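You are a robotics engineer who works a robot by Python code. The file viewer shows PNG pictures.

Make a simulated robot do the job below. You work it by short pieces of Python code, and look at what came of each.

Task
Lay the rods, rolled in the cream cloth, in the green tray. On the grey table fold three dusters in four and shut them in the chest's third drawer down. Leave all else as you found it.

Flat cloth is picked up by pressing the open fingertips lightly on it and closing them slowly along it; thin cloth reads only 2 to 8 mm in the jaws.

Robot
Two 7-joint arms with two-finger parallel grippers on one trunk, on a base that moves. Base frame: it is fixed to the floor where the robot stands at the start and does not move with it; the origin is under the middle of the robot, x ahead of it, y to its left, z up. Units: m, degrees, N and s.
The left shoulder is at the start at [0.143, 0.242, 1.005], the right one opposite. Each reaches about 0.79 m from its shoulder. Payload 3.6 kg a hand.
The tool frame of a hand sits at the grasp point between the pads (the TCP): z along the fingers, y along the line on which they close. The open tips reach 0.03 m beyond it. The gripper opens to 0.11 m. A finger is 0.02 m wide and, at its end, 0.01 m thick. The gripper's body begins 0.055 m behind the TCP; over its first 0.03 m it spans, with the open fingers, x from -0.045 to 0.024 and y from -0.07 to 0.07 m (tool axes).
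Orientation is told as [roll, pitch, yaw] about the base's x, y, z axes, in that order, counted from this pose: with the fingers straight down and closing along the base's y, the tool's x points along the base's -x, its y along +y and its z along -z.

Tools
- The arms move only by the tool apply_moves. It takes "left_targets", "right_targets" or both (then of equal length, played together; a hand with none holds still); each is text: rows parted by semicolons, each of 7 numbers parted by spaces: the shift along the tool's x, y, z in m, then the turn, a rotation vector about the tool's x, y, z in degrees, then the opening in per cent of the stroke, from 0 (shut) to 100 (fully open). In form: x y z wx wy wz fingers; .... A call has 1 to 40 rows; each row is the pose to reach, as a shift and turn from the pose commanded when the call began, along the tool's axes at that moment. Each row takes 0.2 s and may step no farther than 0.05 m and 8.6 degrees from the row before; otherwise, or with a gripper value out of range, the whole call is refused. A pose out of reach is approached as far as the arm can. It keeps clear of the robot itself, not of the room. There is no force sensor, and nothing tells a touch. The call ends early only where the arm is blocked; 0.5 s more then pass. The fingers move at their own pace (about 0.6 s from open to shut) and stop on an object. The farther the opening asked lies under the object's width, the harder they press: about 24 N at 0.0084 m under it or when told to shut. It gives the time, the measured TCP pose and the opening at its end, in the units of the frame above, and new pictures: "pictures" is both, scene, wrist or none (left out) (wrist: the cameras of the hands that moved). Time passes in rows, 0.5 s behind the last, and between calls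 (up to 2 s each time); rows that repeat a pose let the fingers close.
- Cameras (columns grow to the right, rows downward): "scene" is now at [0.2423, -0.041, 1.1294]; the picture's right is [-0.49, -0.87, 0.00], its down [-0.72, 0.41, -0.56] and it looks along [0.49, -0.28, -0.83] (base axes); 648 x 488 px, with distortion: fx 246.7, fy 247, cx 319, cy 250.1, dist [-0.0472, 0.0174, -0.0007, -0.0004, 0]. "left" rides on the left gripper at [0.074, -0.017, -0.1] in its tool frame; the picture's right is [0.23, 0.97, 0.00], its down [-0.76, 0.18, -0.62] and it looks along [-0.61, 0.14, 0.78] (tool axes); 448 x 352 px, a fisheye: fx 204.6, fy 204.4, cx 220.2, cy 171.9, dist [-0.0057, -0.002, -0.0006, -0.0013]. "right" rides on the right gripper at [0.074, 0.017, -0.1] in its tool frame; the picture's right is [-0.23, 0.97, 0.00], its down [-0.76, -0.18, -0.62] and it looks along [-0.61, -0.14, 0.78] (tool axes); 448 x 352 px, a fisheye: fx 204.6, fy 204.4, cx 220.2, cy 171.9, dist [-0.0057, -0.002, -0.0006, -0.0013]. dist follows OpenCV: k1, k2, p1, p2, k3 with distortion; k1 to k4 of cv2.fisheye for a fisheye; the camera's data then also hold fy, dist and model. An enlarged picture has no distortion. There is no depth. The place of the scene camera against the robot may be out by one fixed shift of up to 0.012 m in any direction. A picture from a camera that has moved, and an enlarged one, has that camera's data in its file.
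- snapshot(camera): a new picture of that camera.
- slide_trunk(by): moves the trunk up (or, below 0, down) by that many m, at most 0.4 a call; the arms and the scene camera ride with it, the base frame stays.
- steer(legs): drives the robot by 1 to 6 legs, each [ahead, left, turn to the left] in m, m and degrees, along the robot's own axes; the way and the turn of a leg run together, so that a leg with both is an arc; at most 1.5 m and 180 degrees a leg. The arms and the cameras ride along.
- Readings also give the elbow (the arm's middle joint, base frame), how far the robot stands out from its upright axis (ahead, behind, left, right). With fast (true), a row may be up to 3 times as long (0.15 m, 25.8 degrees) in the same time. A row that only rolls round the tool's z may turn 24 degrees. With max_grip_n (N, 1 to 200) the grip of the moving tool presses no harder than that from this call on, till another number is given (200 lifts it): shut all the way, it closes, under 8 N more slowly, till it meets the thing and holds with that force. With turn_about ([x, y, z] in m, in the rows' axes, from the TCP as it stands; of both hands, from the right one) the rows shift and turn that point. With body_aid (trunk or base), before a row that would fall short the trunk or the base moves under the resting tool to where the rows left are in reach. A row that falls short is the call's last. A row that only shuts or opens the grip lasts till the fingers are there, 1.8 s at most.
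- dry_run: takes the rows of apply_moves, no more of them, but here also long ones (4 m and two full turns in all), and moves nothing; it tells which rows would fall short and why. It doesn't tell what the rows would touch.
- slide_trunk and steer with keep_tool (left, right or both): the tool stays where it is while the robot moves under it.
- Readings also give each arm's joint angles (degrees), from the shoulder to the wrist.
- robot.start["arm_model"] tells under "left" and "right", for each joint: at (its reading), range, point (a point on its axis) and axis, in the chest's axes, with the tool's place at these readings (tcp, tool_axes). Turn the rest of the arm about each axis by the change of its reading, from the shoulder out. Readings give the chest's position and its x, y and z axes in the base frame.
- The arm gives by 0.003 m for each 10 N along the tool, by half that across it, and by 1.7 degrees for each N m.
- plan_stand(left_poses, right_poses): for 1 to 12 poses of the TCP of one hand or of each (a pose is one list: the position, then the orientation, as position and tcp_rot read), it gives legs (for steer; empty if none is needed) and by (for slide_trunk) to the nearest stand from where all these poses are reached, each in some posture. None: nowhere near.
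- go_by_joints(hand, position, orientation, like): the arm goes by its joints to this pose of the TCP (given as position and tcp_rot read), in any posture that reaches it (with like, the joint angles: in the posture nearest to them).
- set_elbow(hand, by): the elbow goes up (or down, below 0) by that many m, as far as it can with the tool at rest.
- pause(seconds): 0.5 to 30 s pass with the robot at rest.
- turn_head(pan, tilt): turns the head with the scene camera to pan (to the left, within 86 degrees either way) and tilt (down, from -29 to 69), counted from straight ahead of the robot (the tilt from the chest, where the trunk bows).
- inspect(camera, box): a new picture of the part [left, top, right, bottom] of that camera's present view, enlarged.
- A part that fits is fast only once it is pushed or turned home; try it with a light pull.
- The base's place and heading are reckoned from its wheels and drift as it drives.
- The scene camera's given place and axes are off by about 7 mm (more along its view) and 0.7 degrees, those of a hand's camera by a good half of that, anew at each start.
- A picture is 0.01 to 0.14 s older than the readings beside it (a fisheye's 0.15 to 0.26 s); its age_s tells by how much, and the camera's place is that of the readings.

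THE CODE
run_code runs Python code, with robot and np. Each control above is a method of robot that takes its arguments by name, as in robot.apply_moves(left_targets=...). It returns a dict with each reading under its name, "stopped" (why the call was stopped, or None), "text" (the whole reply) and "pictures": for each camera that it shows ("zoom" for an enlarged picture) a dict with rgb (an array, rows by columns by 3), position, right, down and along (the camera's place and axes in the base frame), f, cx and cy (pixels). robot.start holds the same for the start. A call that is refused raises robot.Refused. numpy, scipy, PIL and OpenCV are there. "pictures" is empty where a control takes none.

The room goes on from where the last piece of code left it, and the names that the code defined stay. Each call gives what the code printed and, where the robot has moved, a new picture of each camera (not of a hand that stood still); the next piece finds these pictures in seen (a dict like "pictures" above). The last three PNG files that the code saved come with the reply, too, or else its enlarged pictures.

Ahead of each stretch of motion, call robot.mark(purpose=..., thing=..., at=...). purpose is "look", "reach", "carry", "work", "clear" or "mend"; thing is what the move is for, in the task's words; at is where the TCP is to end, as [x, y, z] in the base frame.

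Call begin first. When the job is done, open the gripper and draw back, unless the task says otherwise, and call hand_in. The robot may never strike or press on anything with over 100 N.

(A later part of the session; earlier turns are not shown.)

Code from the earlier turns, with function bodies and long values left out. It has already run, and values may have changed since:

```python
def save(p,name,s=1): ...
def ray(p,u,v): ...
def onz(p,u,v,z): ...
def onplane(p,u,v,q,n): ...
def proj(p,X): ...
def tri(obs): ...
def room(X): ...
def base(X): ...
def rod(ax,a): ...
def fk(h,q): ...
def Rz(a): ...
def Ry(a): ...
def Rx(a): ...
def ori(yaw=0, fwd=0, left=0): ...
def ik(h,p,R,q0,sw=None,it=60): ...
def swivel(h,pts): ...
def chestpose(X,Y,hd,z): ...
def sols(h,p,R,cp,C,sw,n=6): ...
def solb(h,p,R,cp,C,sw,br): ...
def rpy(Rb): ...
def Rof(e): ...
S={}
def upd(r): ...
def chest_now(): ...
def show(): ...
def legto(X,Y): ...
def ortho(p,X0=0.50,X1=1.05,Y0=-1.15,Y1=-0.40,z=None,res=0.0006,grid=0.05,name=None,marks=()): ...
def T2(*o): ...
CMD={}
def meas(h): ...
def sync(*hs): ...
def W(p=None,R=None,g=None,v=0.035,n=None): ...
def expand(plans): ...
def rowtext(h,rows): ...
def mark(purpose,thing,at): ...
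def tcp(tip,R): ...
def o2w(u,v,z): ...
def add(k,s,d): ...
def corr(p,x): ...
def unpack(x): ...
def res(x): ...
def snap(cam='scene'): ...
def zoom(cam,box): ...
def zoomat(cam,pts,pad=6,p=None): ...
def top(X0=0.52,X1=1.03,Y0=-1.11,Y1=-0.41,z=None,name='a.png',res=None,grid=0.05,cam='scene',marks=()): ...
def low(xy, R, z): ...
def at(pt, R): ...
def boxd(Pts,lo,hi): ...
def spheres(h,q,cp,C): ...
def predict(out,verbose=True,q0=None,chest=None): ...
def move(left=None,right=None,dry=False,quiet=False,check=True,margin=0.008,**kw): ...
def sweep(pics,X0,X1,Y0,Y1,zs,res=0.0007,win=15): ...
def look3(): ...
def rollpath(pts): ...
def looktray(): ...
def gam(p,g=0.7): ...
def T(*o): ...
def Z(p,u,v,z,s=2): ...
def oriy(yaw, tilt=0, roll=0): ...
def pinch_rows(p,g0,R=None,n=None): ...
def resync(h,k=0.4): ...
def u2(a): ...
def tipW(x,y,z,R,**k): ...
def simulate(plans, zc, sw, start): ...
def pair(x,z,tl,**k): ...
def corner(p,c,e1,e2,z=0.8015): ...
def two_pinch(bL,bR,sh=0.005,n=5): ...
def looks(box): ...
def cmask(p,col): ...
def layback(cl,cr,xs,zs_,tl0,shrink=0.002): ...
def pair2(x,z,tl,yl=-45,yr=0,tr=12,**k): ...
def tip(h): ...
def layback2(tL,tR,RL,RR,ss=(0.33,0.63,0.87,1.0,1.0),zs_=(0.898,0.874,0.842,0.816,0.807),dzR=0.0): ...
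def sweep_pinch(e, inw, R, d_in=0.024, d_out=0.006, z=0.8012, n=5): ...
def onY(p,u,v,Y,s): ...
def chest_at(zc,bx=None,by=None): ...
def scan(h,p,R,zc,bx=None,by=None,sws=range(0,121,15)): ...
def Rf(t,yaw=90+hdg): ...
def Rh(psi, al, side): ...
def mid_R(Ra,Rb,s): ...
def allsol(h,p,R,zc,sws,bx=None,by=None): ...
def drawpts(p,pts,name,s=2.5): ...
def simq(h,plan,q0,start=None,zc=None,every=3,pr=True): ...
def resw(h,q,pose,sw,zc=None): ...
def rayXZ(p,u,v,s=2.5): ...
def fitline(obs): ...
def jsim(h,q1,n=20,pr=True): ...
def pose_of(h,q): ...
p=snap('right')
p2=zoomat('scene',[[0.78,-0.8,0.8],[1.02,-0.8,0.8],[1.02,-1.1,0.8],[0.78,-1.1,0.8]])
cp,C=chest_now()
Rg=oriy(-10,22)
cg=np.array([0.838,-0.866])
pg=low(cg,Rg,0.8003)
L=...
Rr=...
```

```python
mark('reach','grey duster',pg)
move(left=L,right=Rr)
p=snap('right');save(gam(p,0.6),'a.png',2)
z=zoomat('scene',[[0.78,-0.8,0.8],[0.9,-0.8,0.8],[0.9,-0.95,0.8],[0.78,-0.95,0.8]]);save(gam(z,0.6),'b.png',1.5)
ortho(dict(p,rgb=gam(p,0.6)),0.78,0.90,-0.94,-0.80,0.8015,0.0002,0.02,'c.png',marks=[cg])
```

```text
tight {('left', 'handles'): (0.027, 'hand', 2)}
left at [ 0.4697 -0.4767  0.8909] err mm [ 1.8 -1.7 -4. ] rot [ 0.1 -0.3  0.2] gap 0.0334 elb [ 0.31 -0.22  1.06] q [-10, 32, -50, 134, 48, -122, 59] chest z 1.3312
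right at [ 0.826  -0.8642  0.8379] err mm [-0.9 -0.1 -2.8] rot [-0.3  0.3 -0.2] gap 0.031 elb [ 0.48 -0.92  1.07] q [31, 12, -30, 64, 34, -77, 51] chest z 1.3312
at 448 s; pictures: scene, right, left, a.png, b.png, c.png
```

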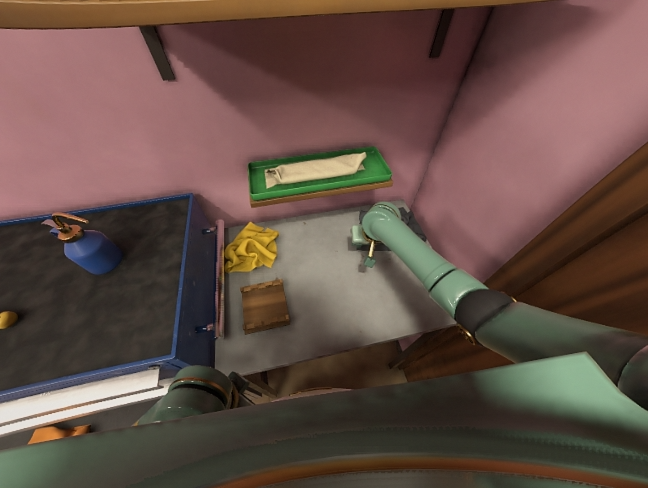

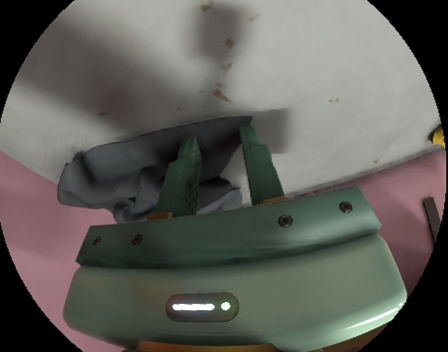

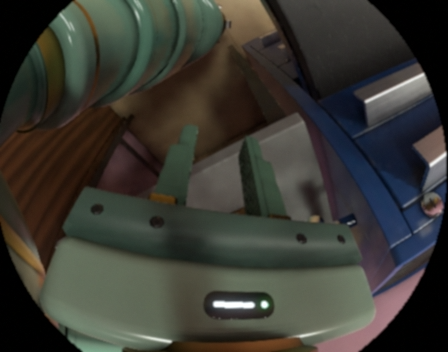

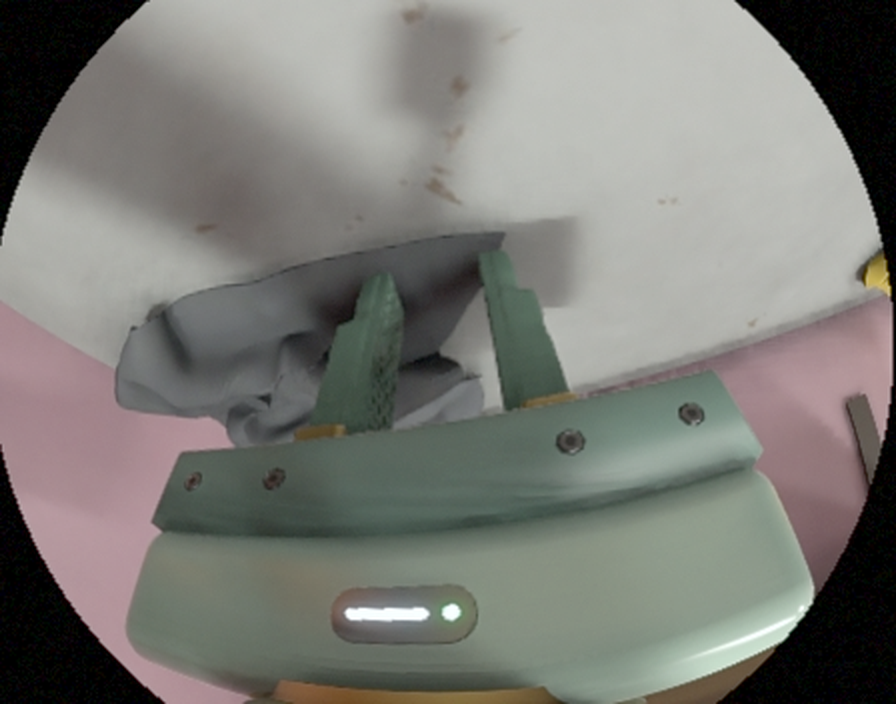

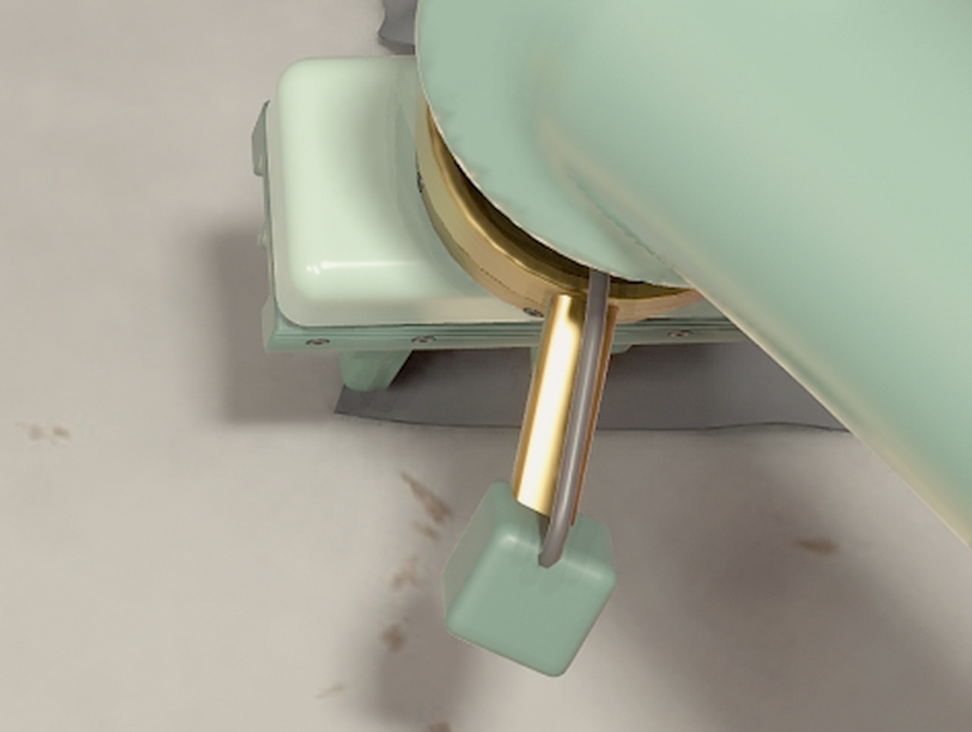

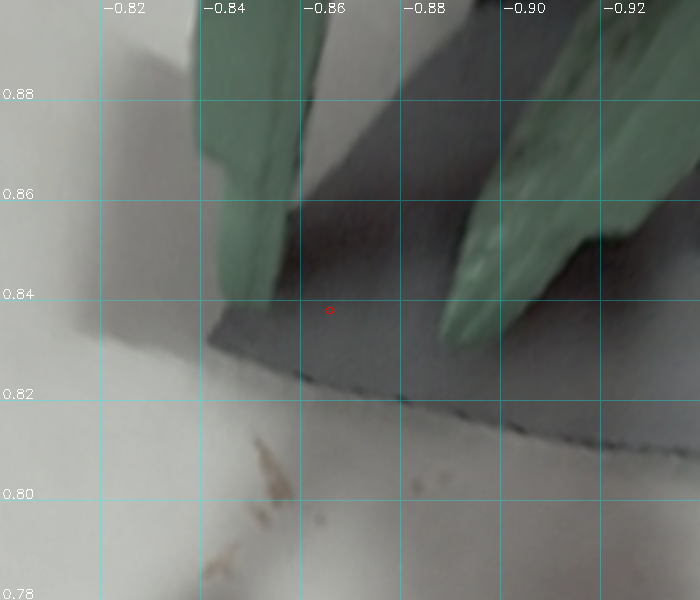

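```python
e=meas('right')[0]-CMD['right'][0]
pg2=low(cg+[0.004,-0.002],Rg,0.8003)-e
mark('reach','grey duster',pg2)
move(right=pinch_rows(pg2,0.031))
print(S['right_finger_gap'])
if S['right_finger_gap']>0.0008:
    mark('work','grey duster',[0.62,-0.67,0.86])
    pl=[tipW(0.825,-0.855,0.835,oriy(-14,20),v=0.025),tipW(0.76,-0.80,0.858,oriy(-28,14)),tipW(0.69,-0.735,0.855,oriy(-38,10))]
    move(right=pl)
    top(0.52,1.03,-1.11,-0.55,name='b.png');save(gam(snap('right'),0.6),'a.png',2)
```

```text
right at [ 0.8315 -0.8665  0.8339] err mm [-0.4 -0.6 -0.5] rot [-0.3  0.2 -0.2] gap 0.0024 elb [ 0.49 -0.92  1.07] q [32, 12, -30, 61, 34, -75, 50] chest z 1.3312
0.0024
right at [ 0.6854 -0.7329  0.8837] err mm [-0.5 -1.1 -0.8] rot [-0.2 -0.1 -0.2] gap 0.0023 elb [ 0.4  -0.82  1.03] q [12, -6, -26, 94, 33, -124, 101] chest z 1.3309
b.png X=1.030-v*0.000537 Y=-0.550-u*0.000537
at 453 s; pictures: scene, right, b.png, a.png
```

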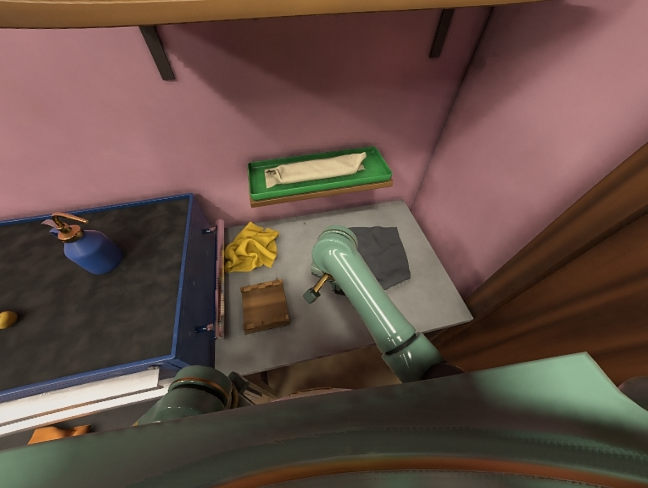

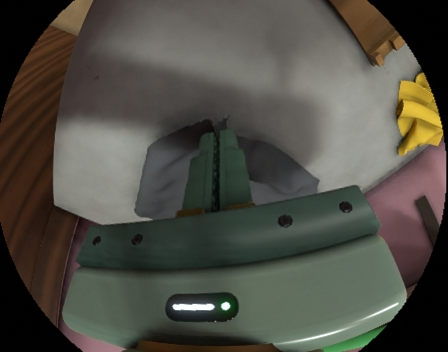

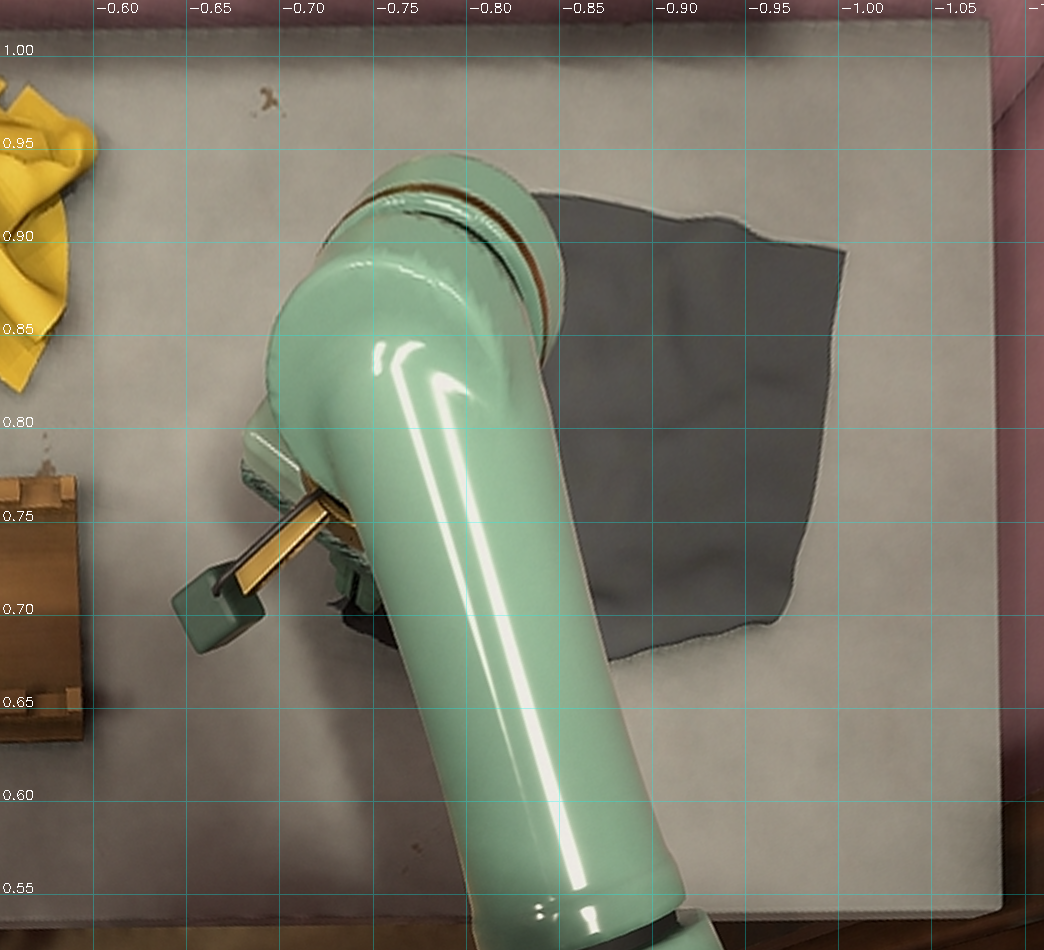

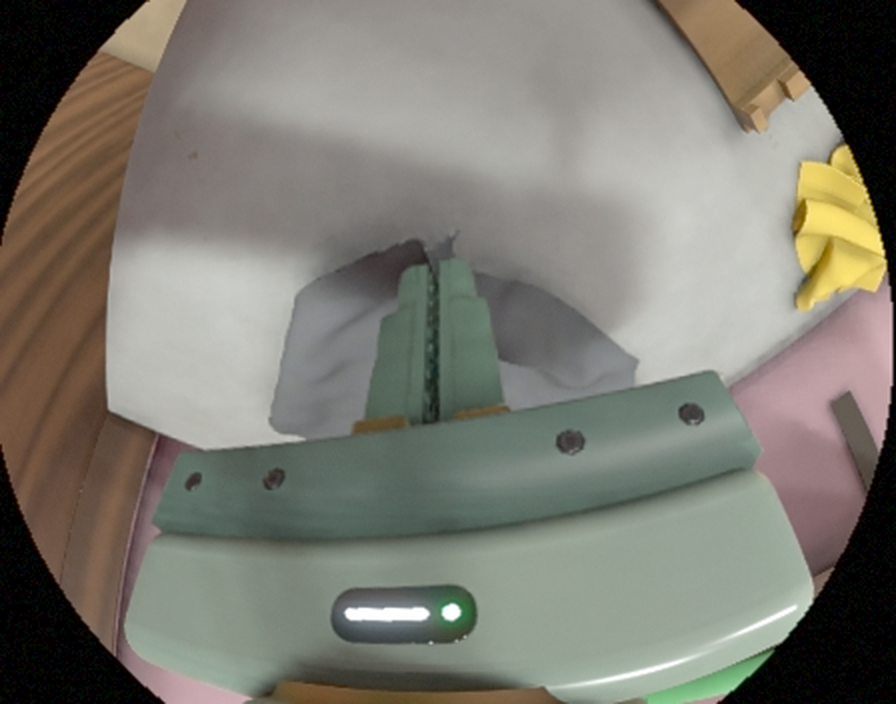

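```python
z=zoomat('scene',[[0.64,-0.86,0.8],[0.92,-0.86,0.8],[0.92,-1.03,0.8],[0.64,-1.03,0.8]]);save(gam(z,0.55),'a.png',1.6)
p=snap('right');ortho(dict(p,rgb=gam(p,0.6)),0.60,1.0,-1.06,-0.62,0.8015,0.0005,0.05,'b.png')
z=zoom('right',[120,100,340,230]);save(gam(z,0.6),'c.png',2)
```

```text
at 453 s; pictures: a.png, b.png, c.png
```

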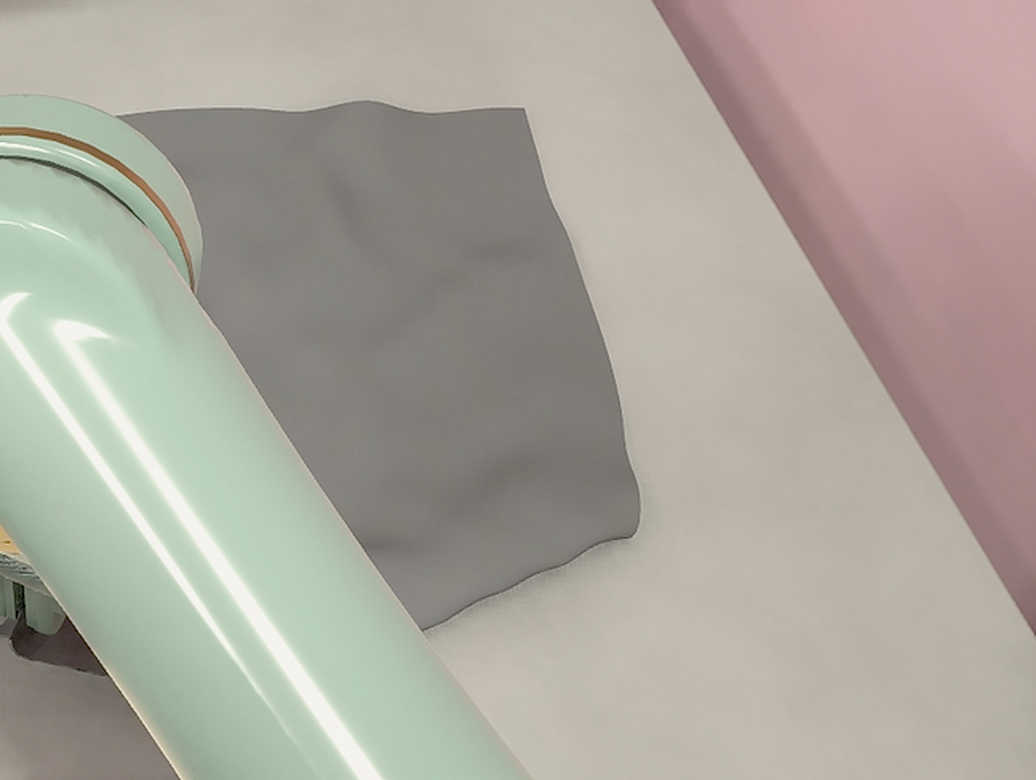

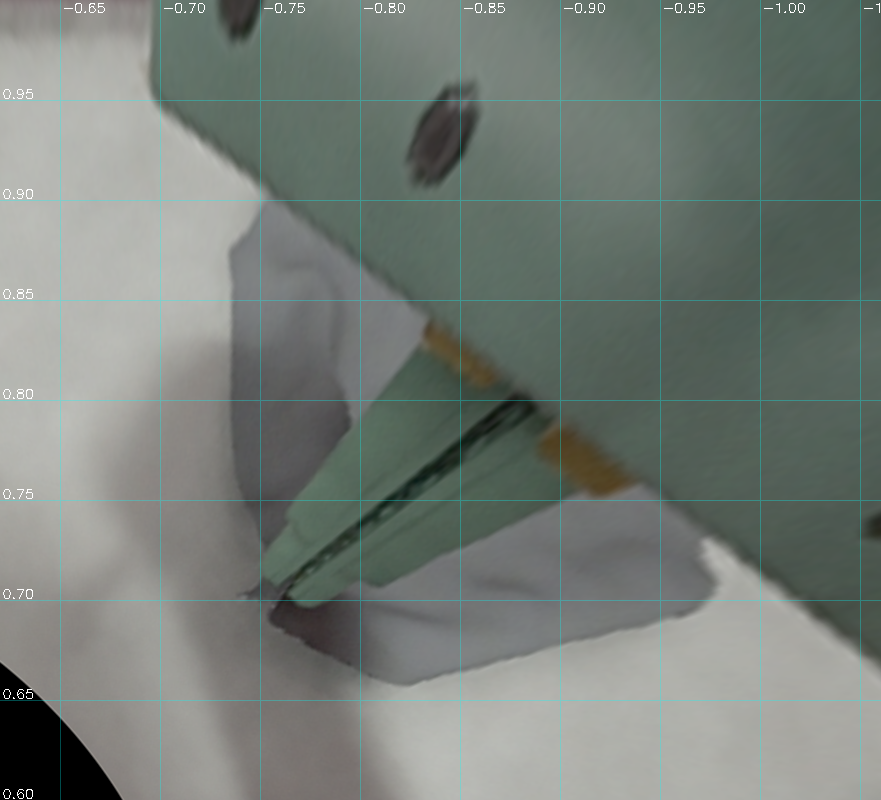

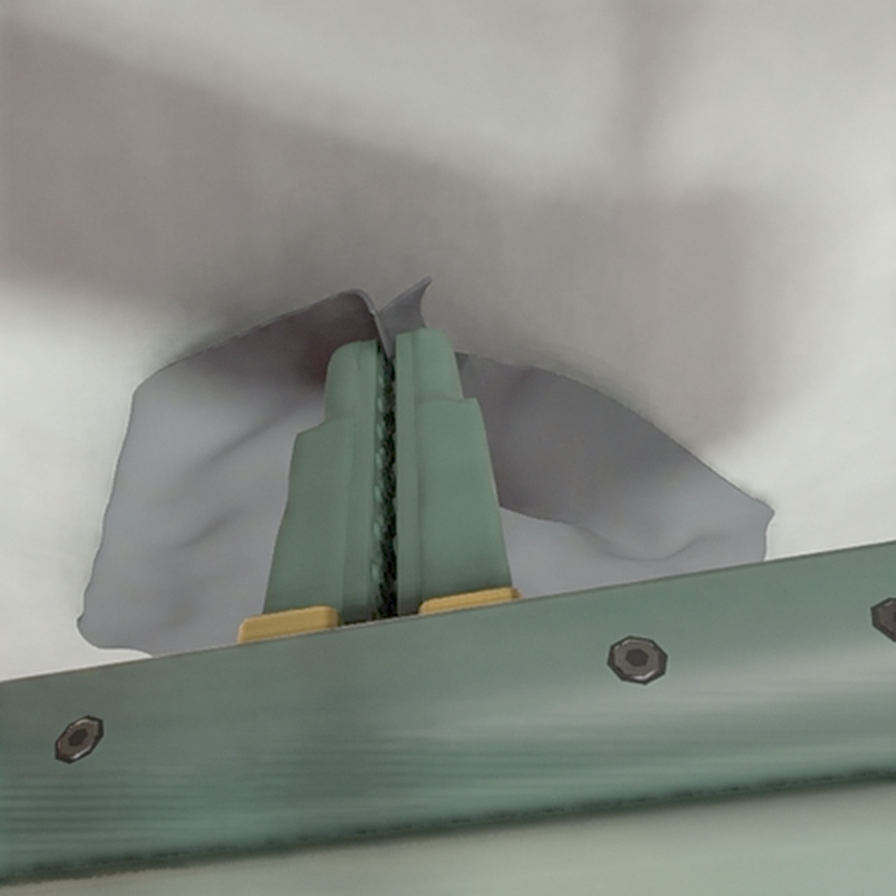

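```python
def stretch(p,lo=None,hi=None):
    a=p['rgb'].astype(float);g=a.mean(2);lo=np.percentile(g,1) if lo is None else lo;hi=np.percentile(g,99) if hi is None else hi
    return (255*np.clip((a-lo)/(hi-lo),0,1)**0.7).astype(np.uint8)
z=zoomat('scene',[[0.66,-0.87,0.8],[0.78,-0.87,0.8],[0.78,-1.0,0.8],[0.66,-1.0,0.8]],2);save(stretch(z,25,120),'a.png',1.6)
z=zoom('right',[125,115,215,220]);save(stretch(z),'b.png',2)
z=zoom('right',[230,115,330,205]);save(stretch(z),'c.png',2)
```

```text
at 453 s; pictures: a.png, b.png, c.png
```

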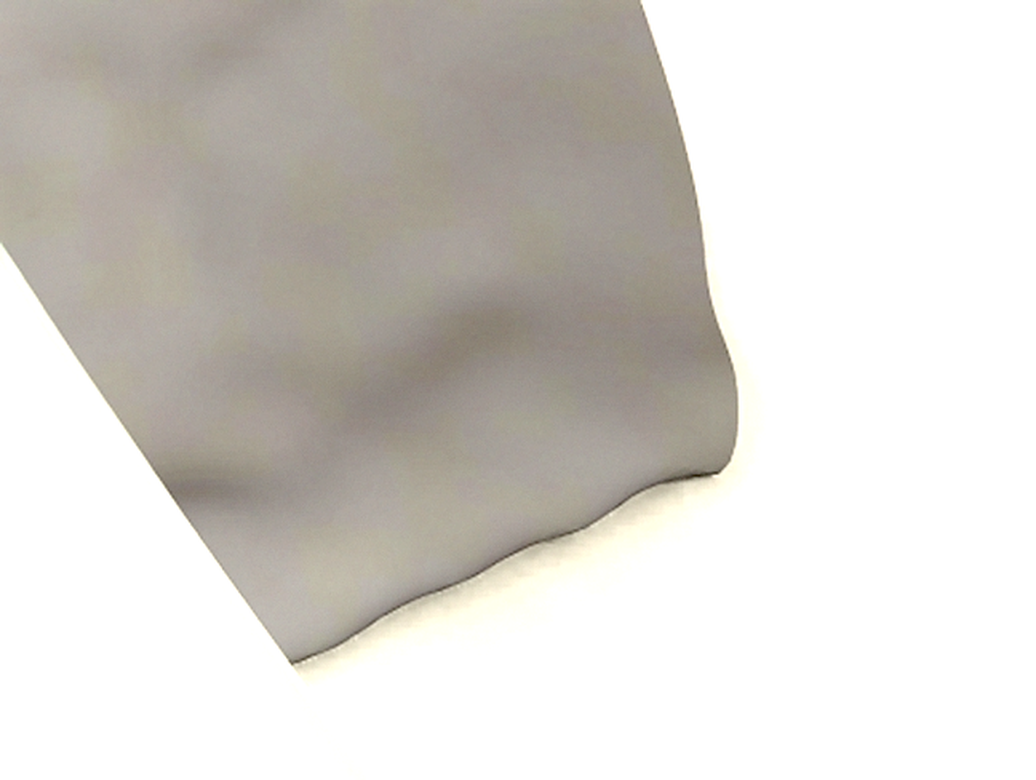

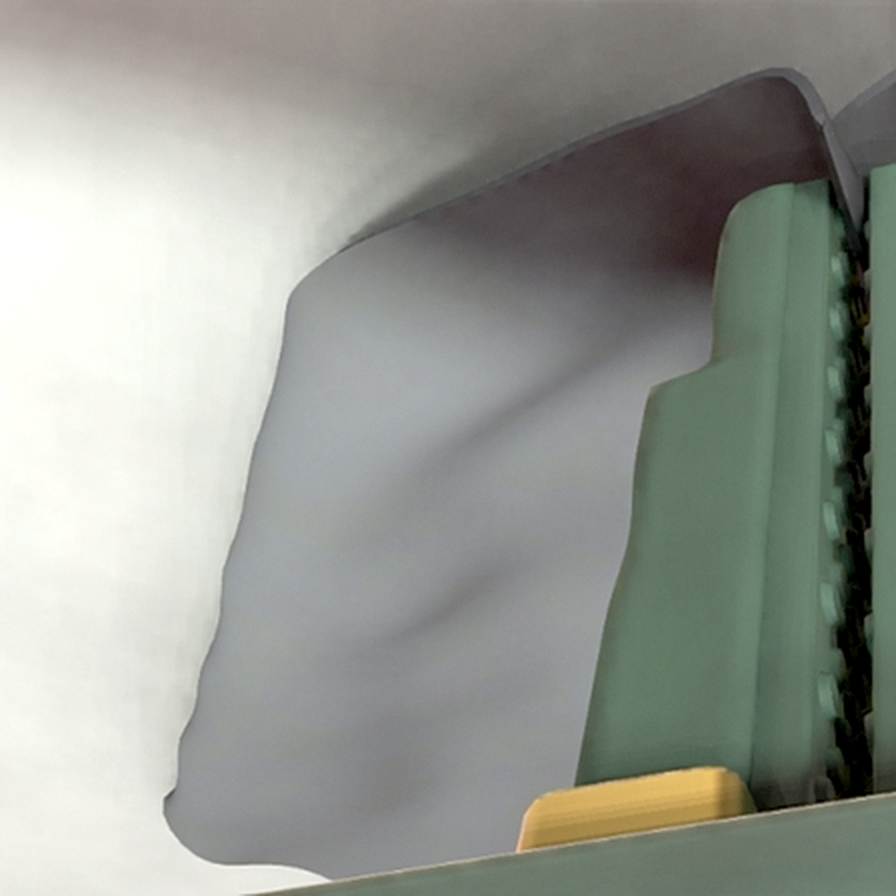

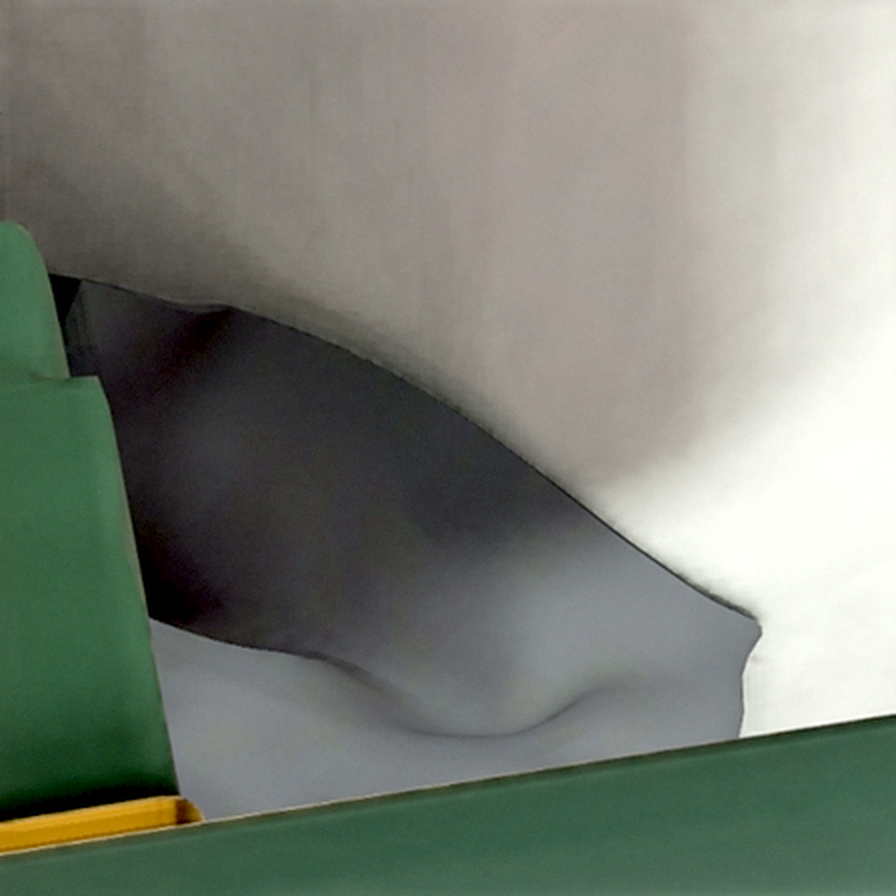

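```python
pl=[tipW(0.635,-0.705,0.85,oriy(-32,7)),tipW(0.592,-0.715,0.845,oriy(-18,4)),tipW(0.568,-0.775,0.845,oriy(2,2)),tipW(0.56,-0.86,0.845,oriy(28,0))]
move(right=pl,dry=True)
```

```text
pred right 11 rows bad [] elbow [ 0.31 -1.    1.02] [ 0.37 -0.81  1.05] q [-3, -6, -31, 97, 33, -129, 45] [8, 29, -26, 118, 65, -122, 101]
  every row is in reach
at 453 s; pictures: scene
```

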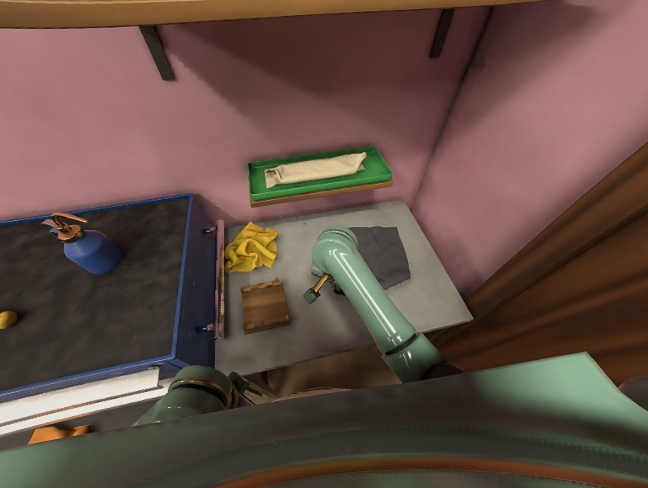

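```python
mark('work','grey duster',[0.56,-0.85,0.875])
move(right=pl[:3]+[tipW(0.564,-0.81,0.845,oriy(12,1))])
top(0.50,1.03,-1.11,-0.55,name='b.png');save(gam(snap('right'),0.6),'a.png',2)
```

```text
right at [ 0.561  -0.8108  0.8751] err mm [-2.5 -0.7  0.1] rot [-0.1  0.4  0.2] gap 0.0023 elb [ 0.31 -0.96  1.03] q [-2, 22, -30, 118, 61, -126, 65] chest z 1.331
b.png X=1.030-v*0.000558 Y=-0.550-u*0.000558
at 455 s; pictures: scene, right, b.png, a.png
```

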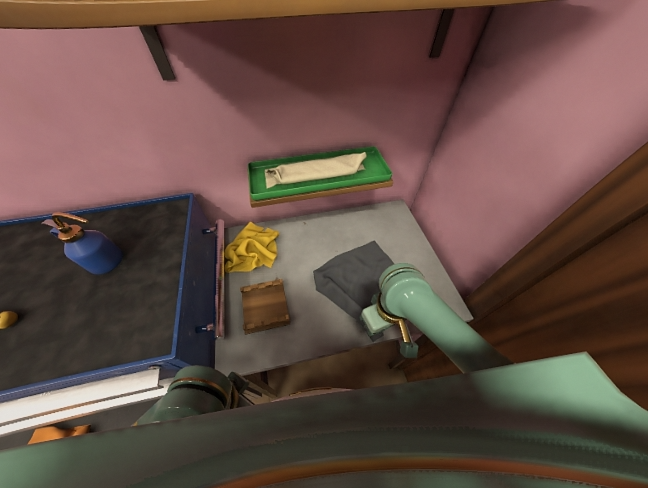

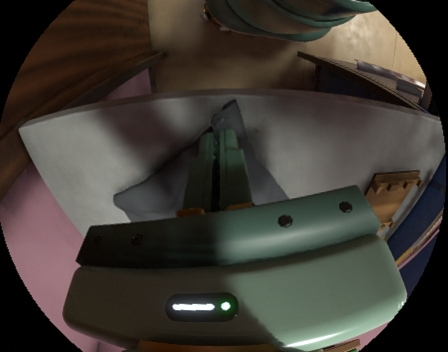

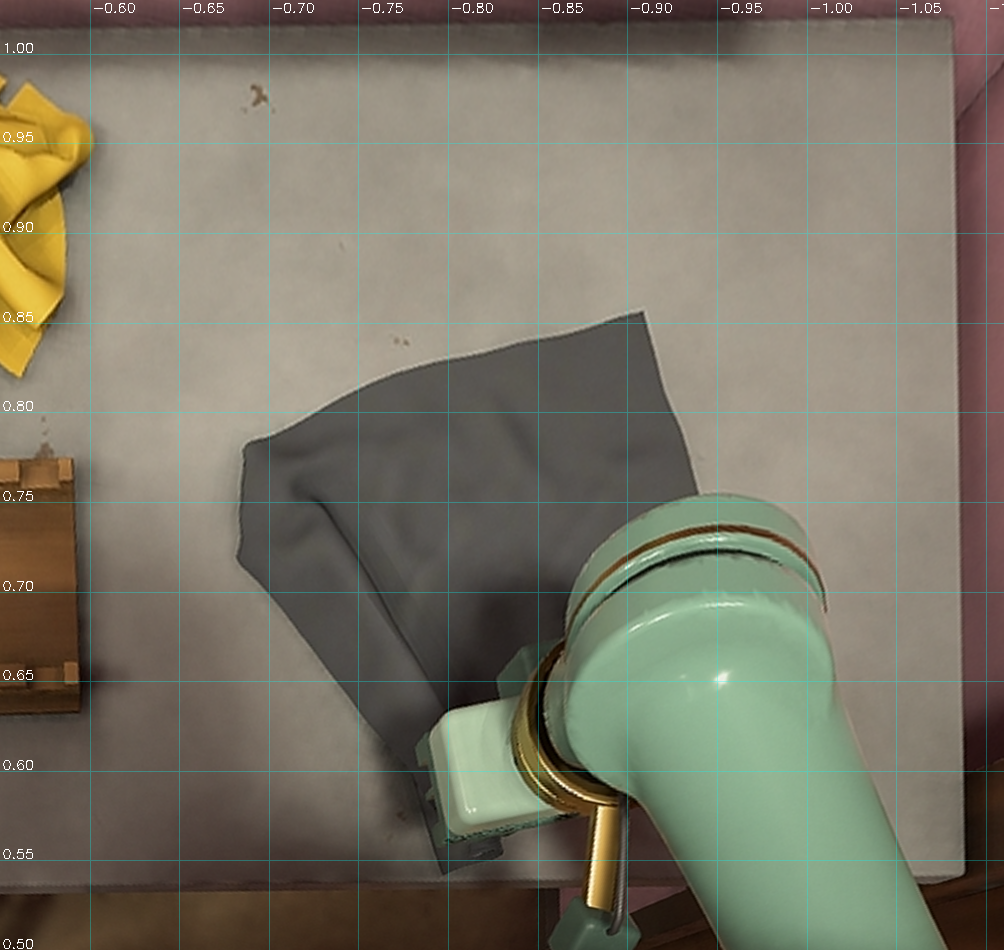

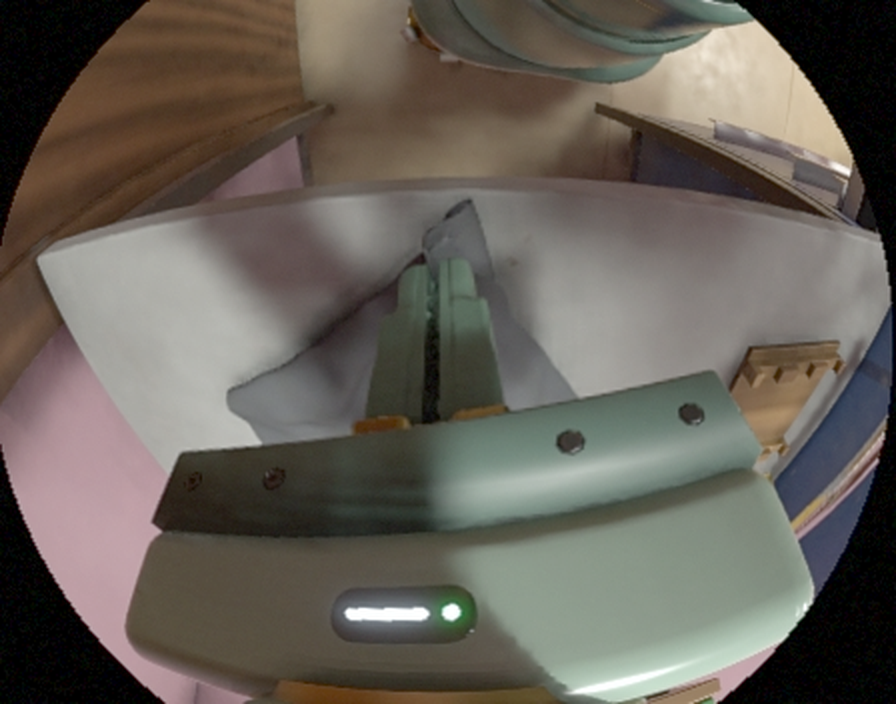

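```python
r=upd(robot.set_elbow(hand='left',by=float(1.085-room(S['left_elbow'])[2])));g_=CMD['left'][2];sync('left');CMD['left'][2]=g_;show()
Rl=oriy(-57,12);cl=np.array([0.697,-0.711]);pl_=low(cl,Rl,0.8003)
L=[tipW(0.56,-0.585,0.878,ori(-52,4),g=0.030),tipW(0.64,-0.66,0.87,oriy(-55,9)),tipW(0.688,-0.703,0.835,Rl),W(pl_+[0,0,0.009],Rl)]
move(left=L,dry=True)
```

```text
t 456.2 stop None base [ 0.2955 -0.6162] -3.7 chest [ 0.3134 -0.6166  1.3315] out [0.326, 0.311, 0.498, 0.414]
  left [ 0.4677 -0.4749  0.8913] z [ 0.08  0.   -1.  ] y [0.69 0.72 0.05] gap 0.0334 elb [ 0.398 -0.191  1.083] q [10.0, 42.0, -71.0, 134.0, 53.0, -116.0, 75.0] sw 43
  right [ 0.561  -0.811   0.8749] z [ 0.01  0.   -1.  ] y [-0.21  0.98 -0.  ] gap 0.0023 elb [ 0.311 -0.957  1.031] q [-2.0, 22.0, -30.0, 117.0, 61.0, -126.0, 65.0] sw 25
 pred left 13 rows bad [] elbow [ 0.41 -0.43  1.05] [ 0.53 -0.21  1.08] q [12, -2, -70, 66, 54, -130, 31] [37, 37, -65, 131, 71, -86, 75]
  every row is in reach
at 456 s; pictures: scene
```

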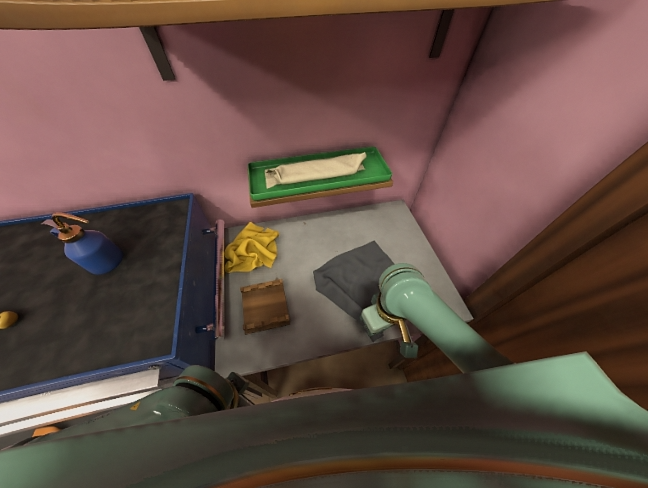

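```python
mark('reach','grey duster',pl_)
move(left=L)
p=snap('left');save(gam(p,0.6),'a.png',2)
ortho(dict(p,rgb=gam(p,0.6)),0.64,0.82,-0.78,-0.62,0.8015,0.00022,0.02,'c.png',marks=[cl])
```

```text
left at [ 0.6951 -0.7052  0.8426] err mm [1.5 0.5 2. ] rot [ 0.3  0.5 -0.3] gap 0.0305 elb [ 0.53 -0.42  1.08] q [37, -2, -66, 67, 55, -87, 31] chest z 1.3315
at 459 s; pictures: scene, left, a.png, c.png
```

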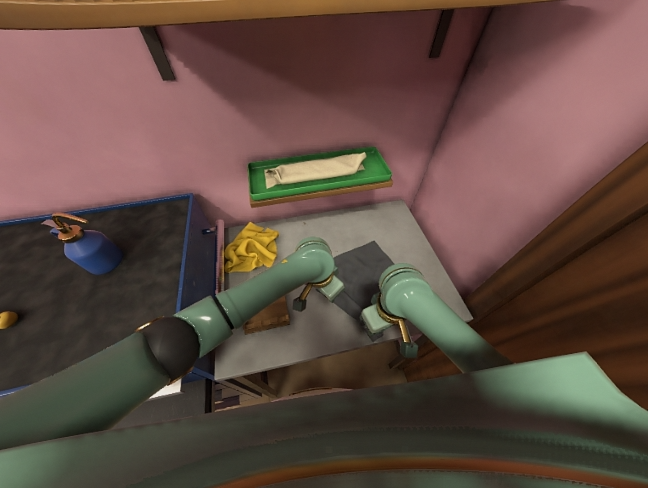

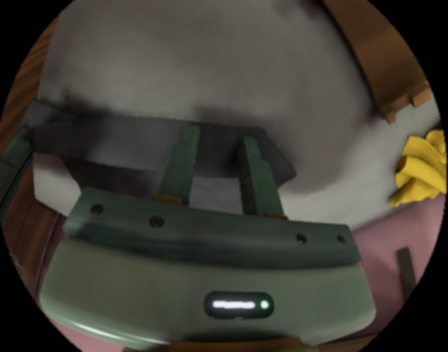

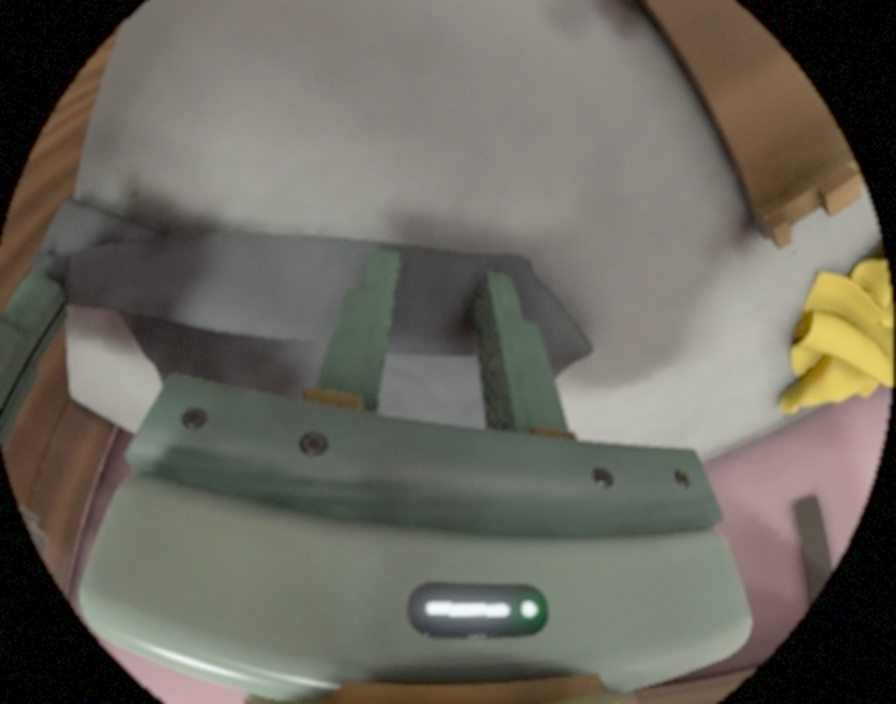

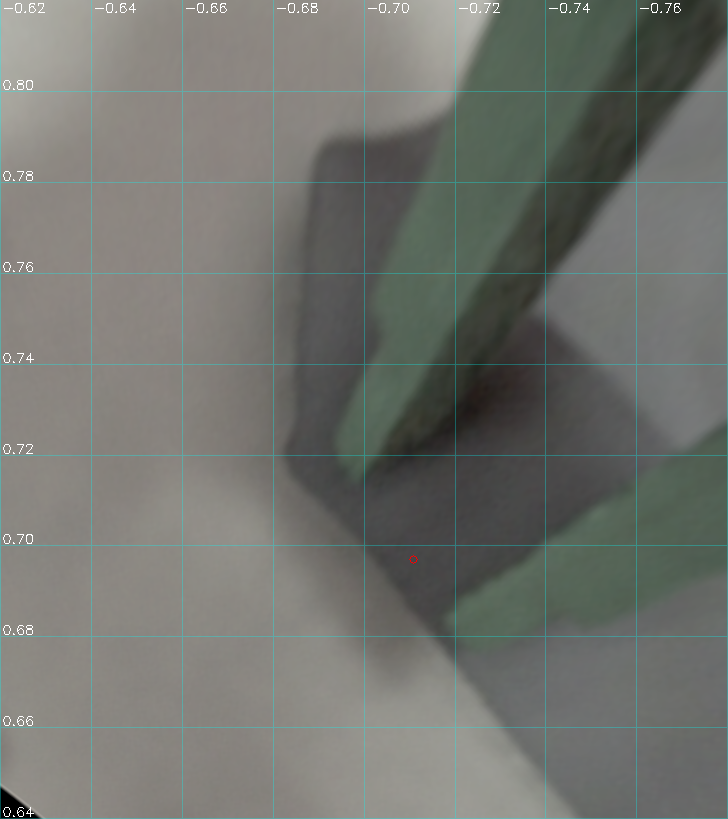

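```python
e=meas('left')[0]-CMD['left'][0]
p1=low(cl+[0.002,-0.0035],Rl,0.8003)-e;dA=np.array([-0.835,-0.55,0])
move(left=[W(p1,n=2),W(p1+0.011*dA,g=0.004,n=5),W(g=0.0,n=1),W(n=1)])
if S['left_finger_gap']>0.0008:
    mark('work','grey duster',[0.69,-0.71,0.915])
    move(left=[tipW(0.688,-0.718,0.885,oriy(-57,12),v=0.025)])
z=zoomat('scene',[[0.62,-0.62,0.8],[0.85,-0.62,0.8],[0.85,-0.8,0.8],[0.62,-0.8,0.8]]);save(gam(z,0.6),'b.png',1.5)
save(gam(snap('left'),0.6),'a.png',2);save(gam(snap('right'),0.6),'c.png',2)
```

```text
left at [ 0.6863 -0.7169  0.8324] err mm [ 1.4 -1.   2.8] rot [ 0.3  0.2 -0.3] gap 0.0037 elb [ 0.53 -0.44  1.08] q [37, -4, -67, 64, 53, -85, 31] chest z 1.3316
left at [ 0.6844 -0.7134  0.9172] err mm [-0.2 -0.6  2.9] rot [ 0.2  0.1 -0. ] gap 0.0 elb [ 0.54 -0.42  1.08] q [38, -1, -63, 82, 62, -106, 43] chest z 1.3315
at 467 s; pictures: scene, left, b.png, a.png, c.png
```

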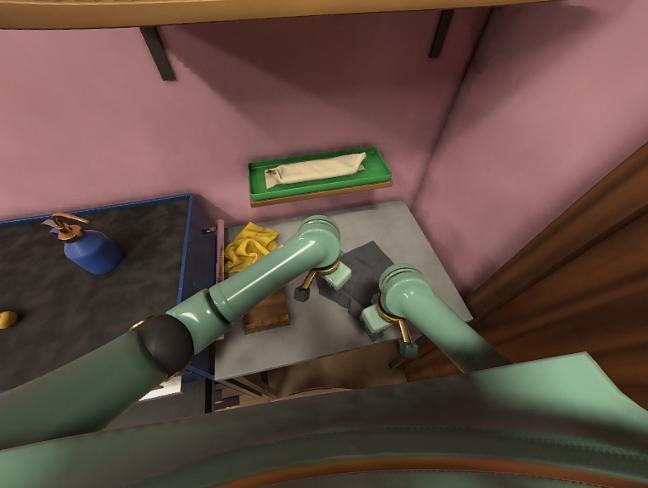

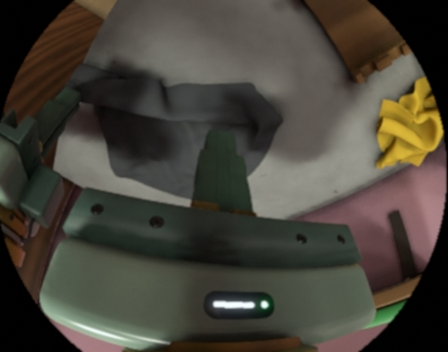

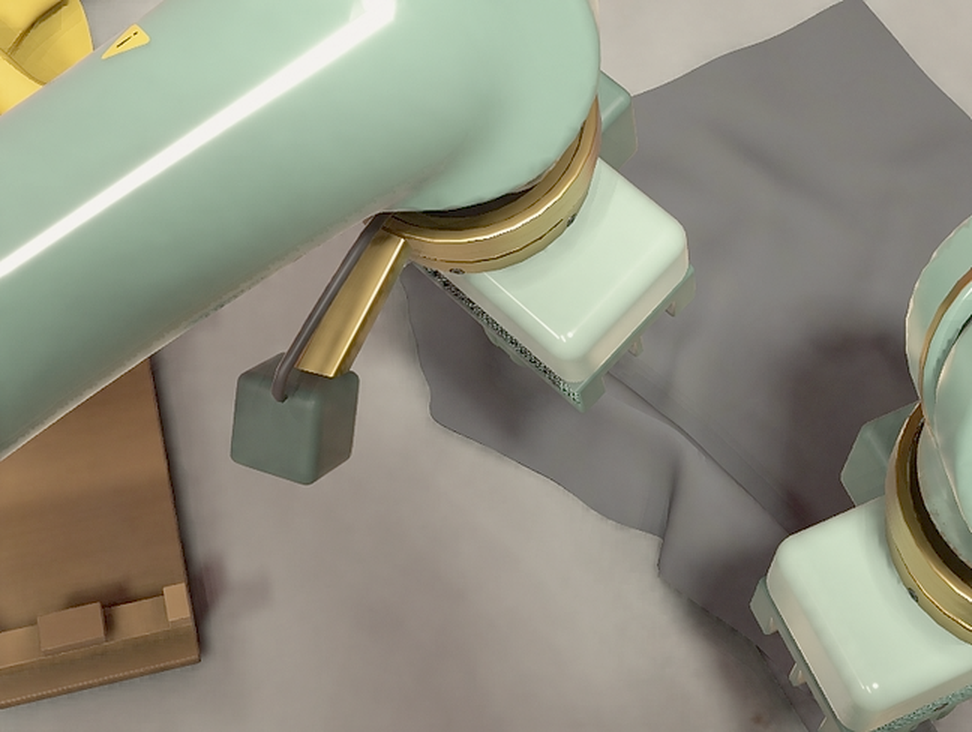

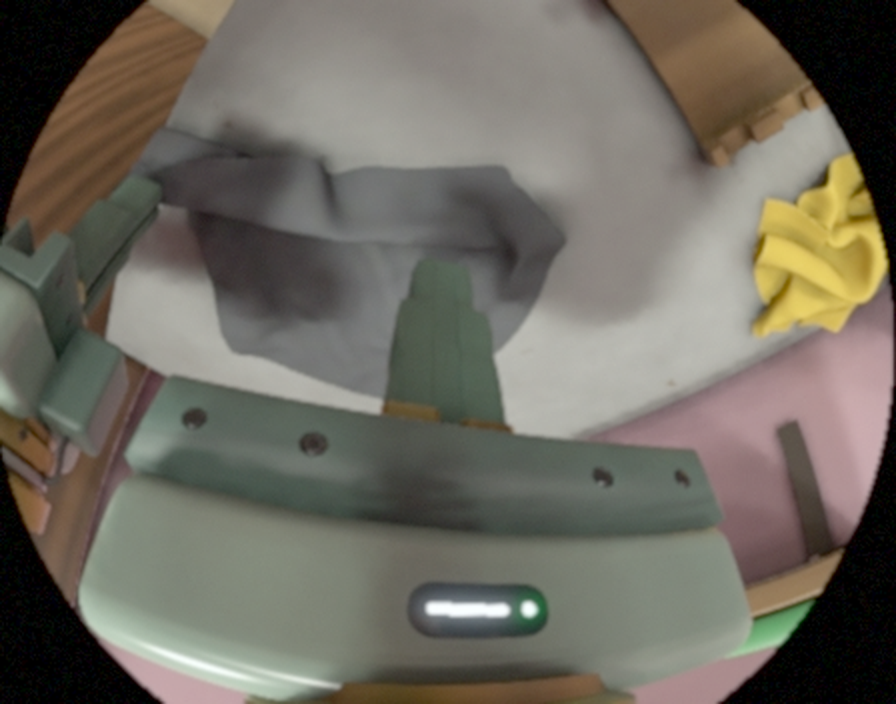

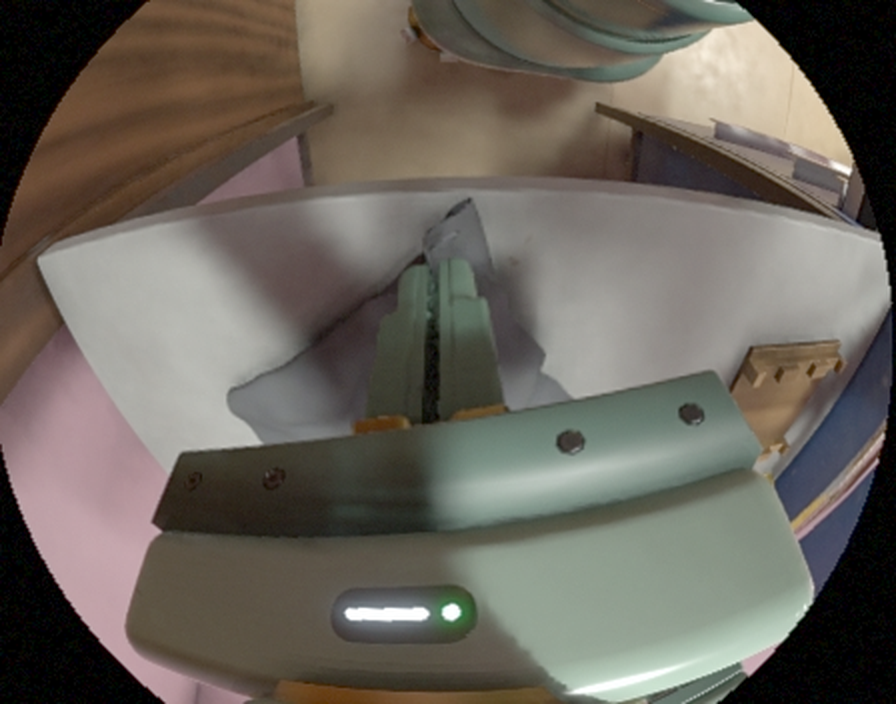

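```python
p=snap('left')
ortho(dict(p,rgb=stretch(p,20,170)),0.56,0.84,-0.86,-0.60,0.8015,0.0003,0.02,'c.png')
z=zoom('left',[130,60,310,170]);save(stretch(z,20,150),'a.png',2.2)
```

```text
at 467 s; pictures: c.png, a.png
```

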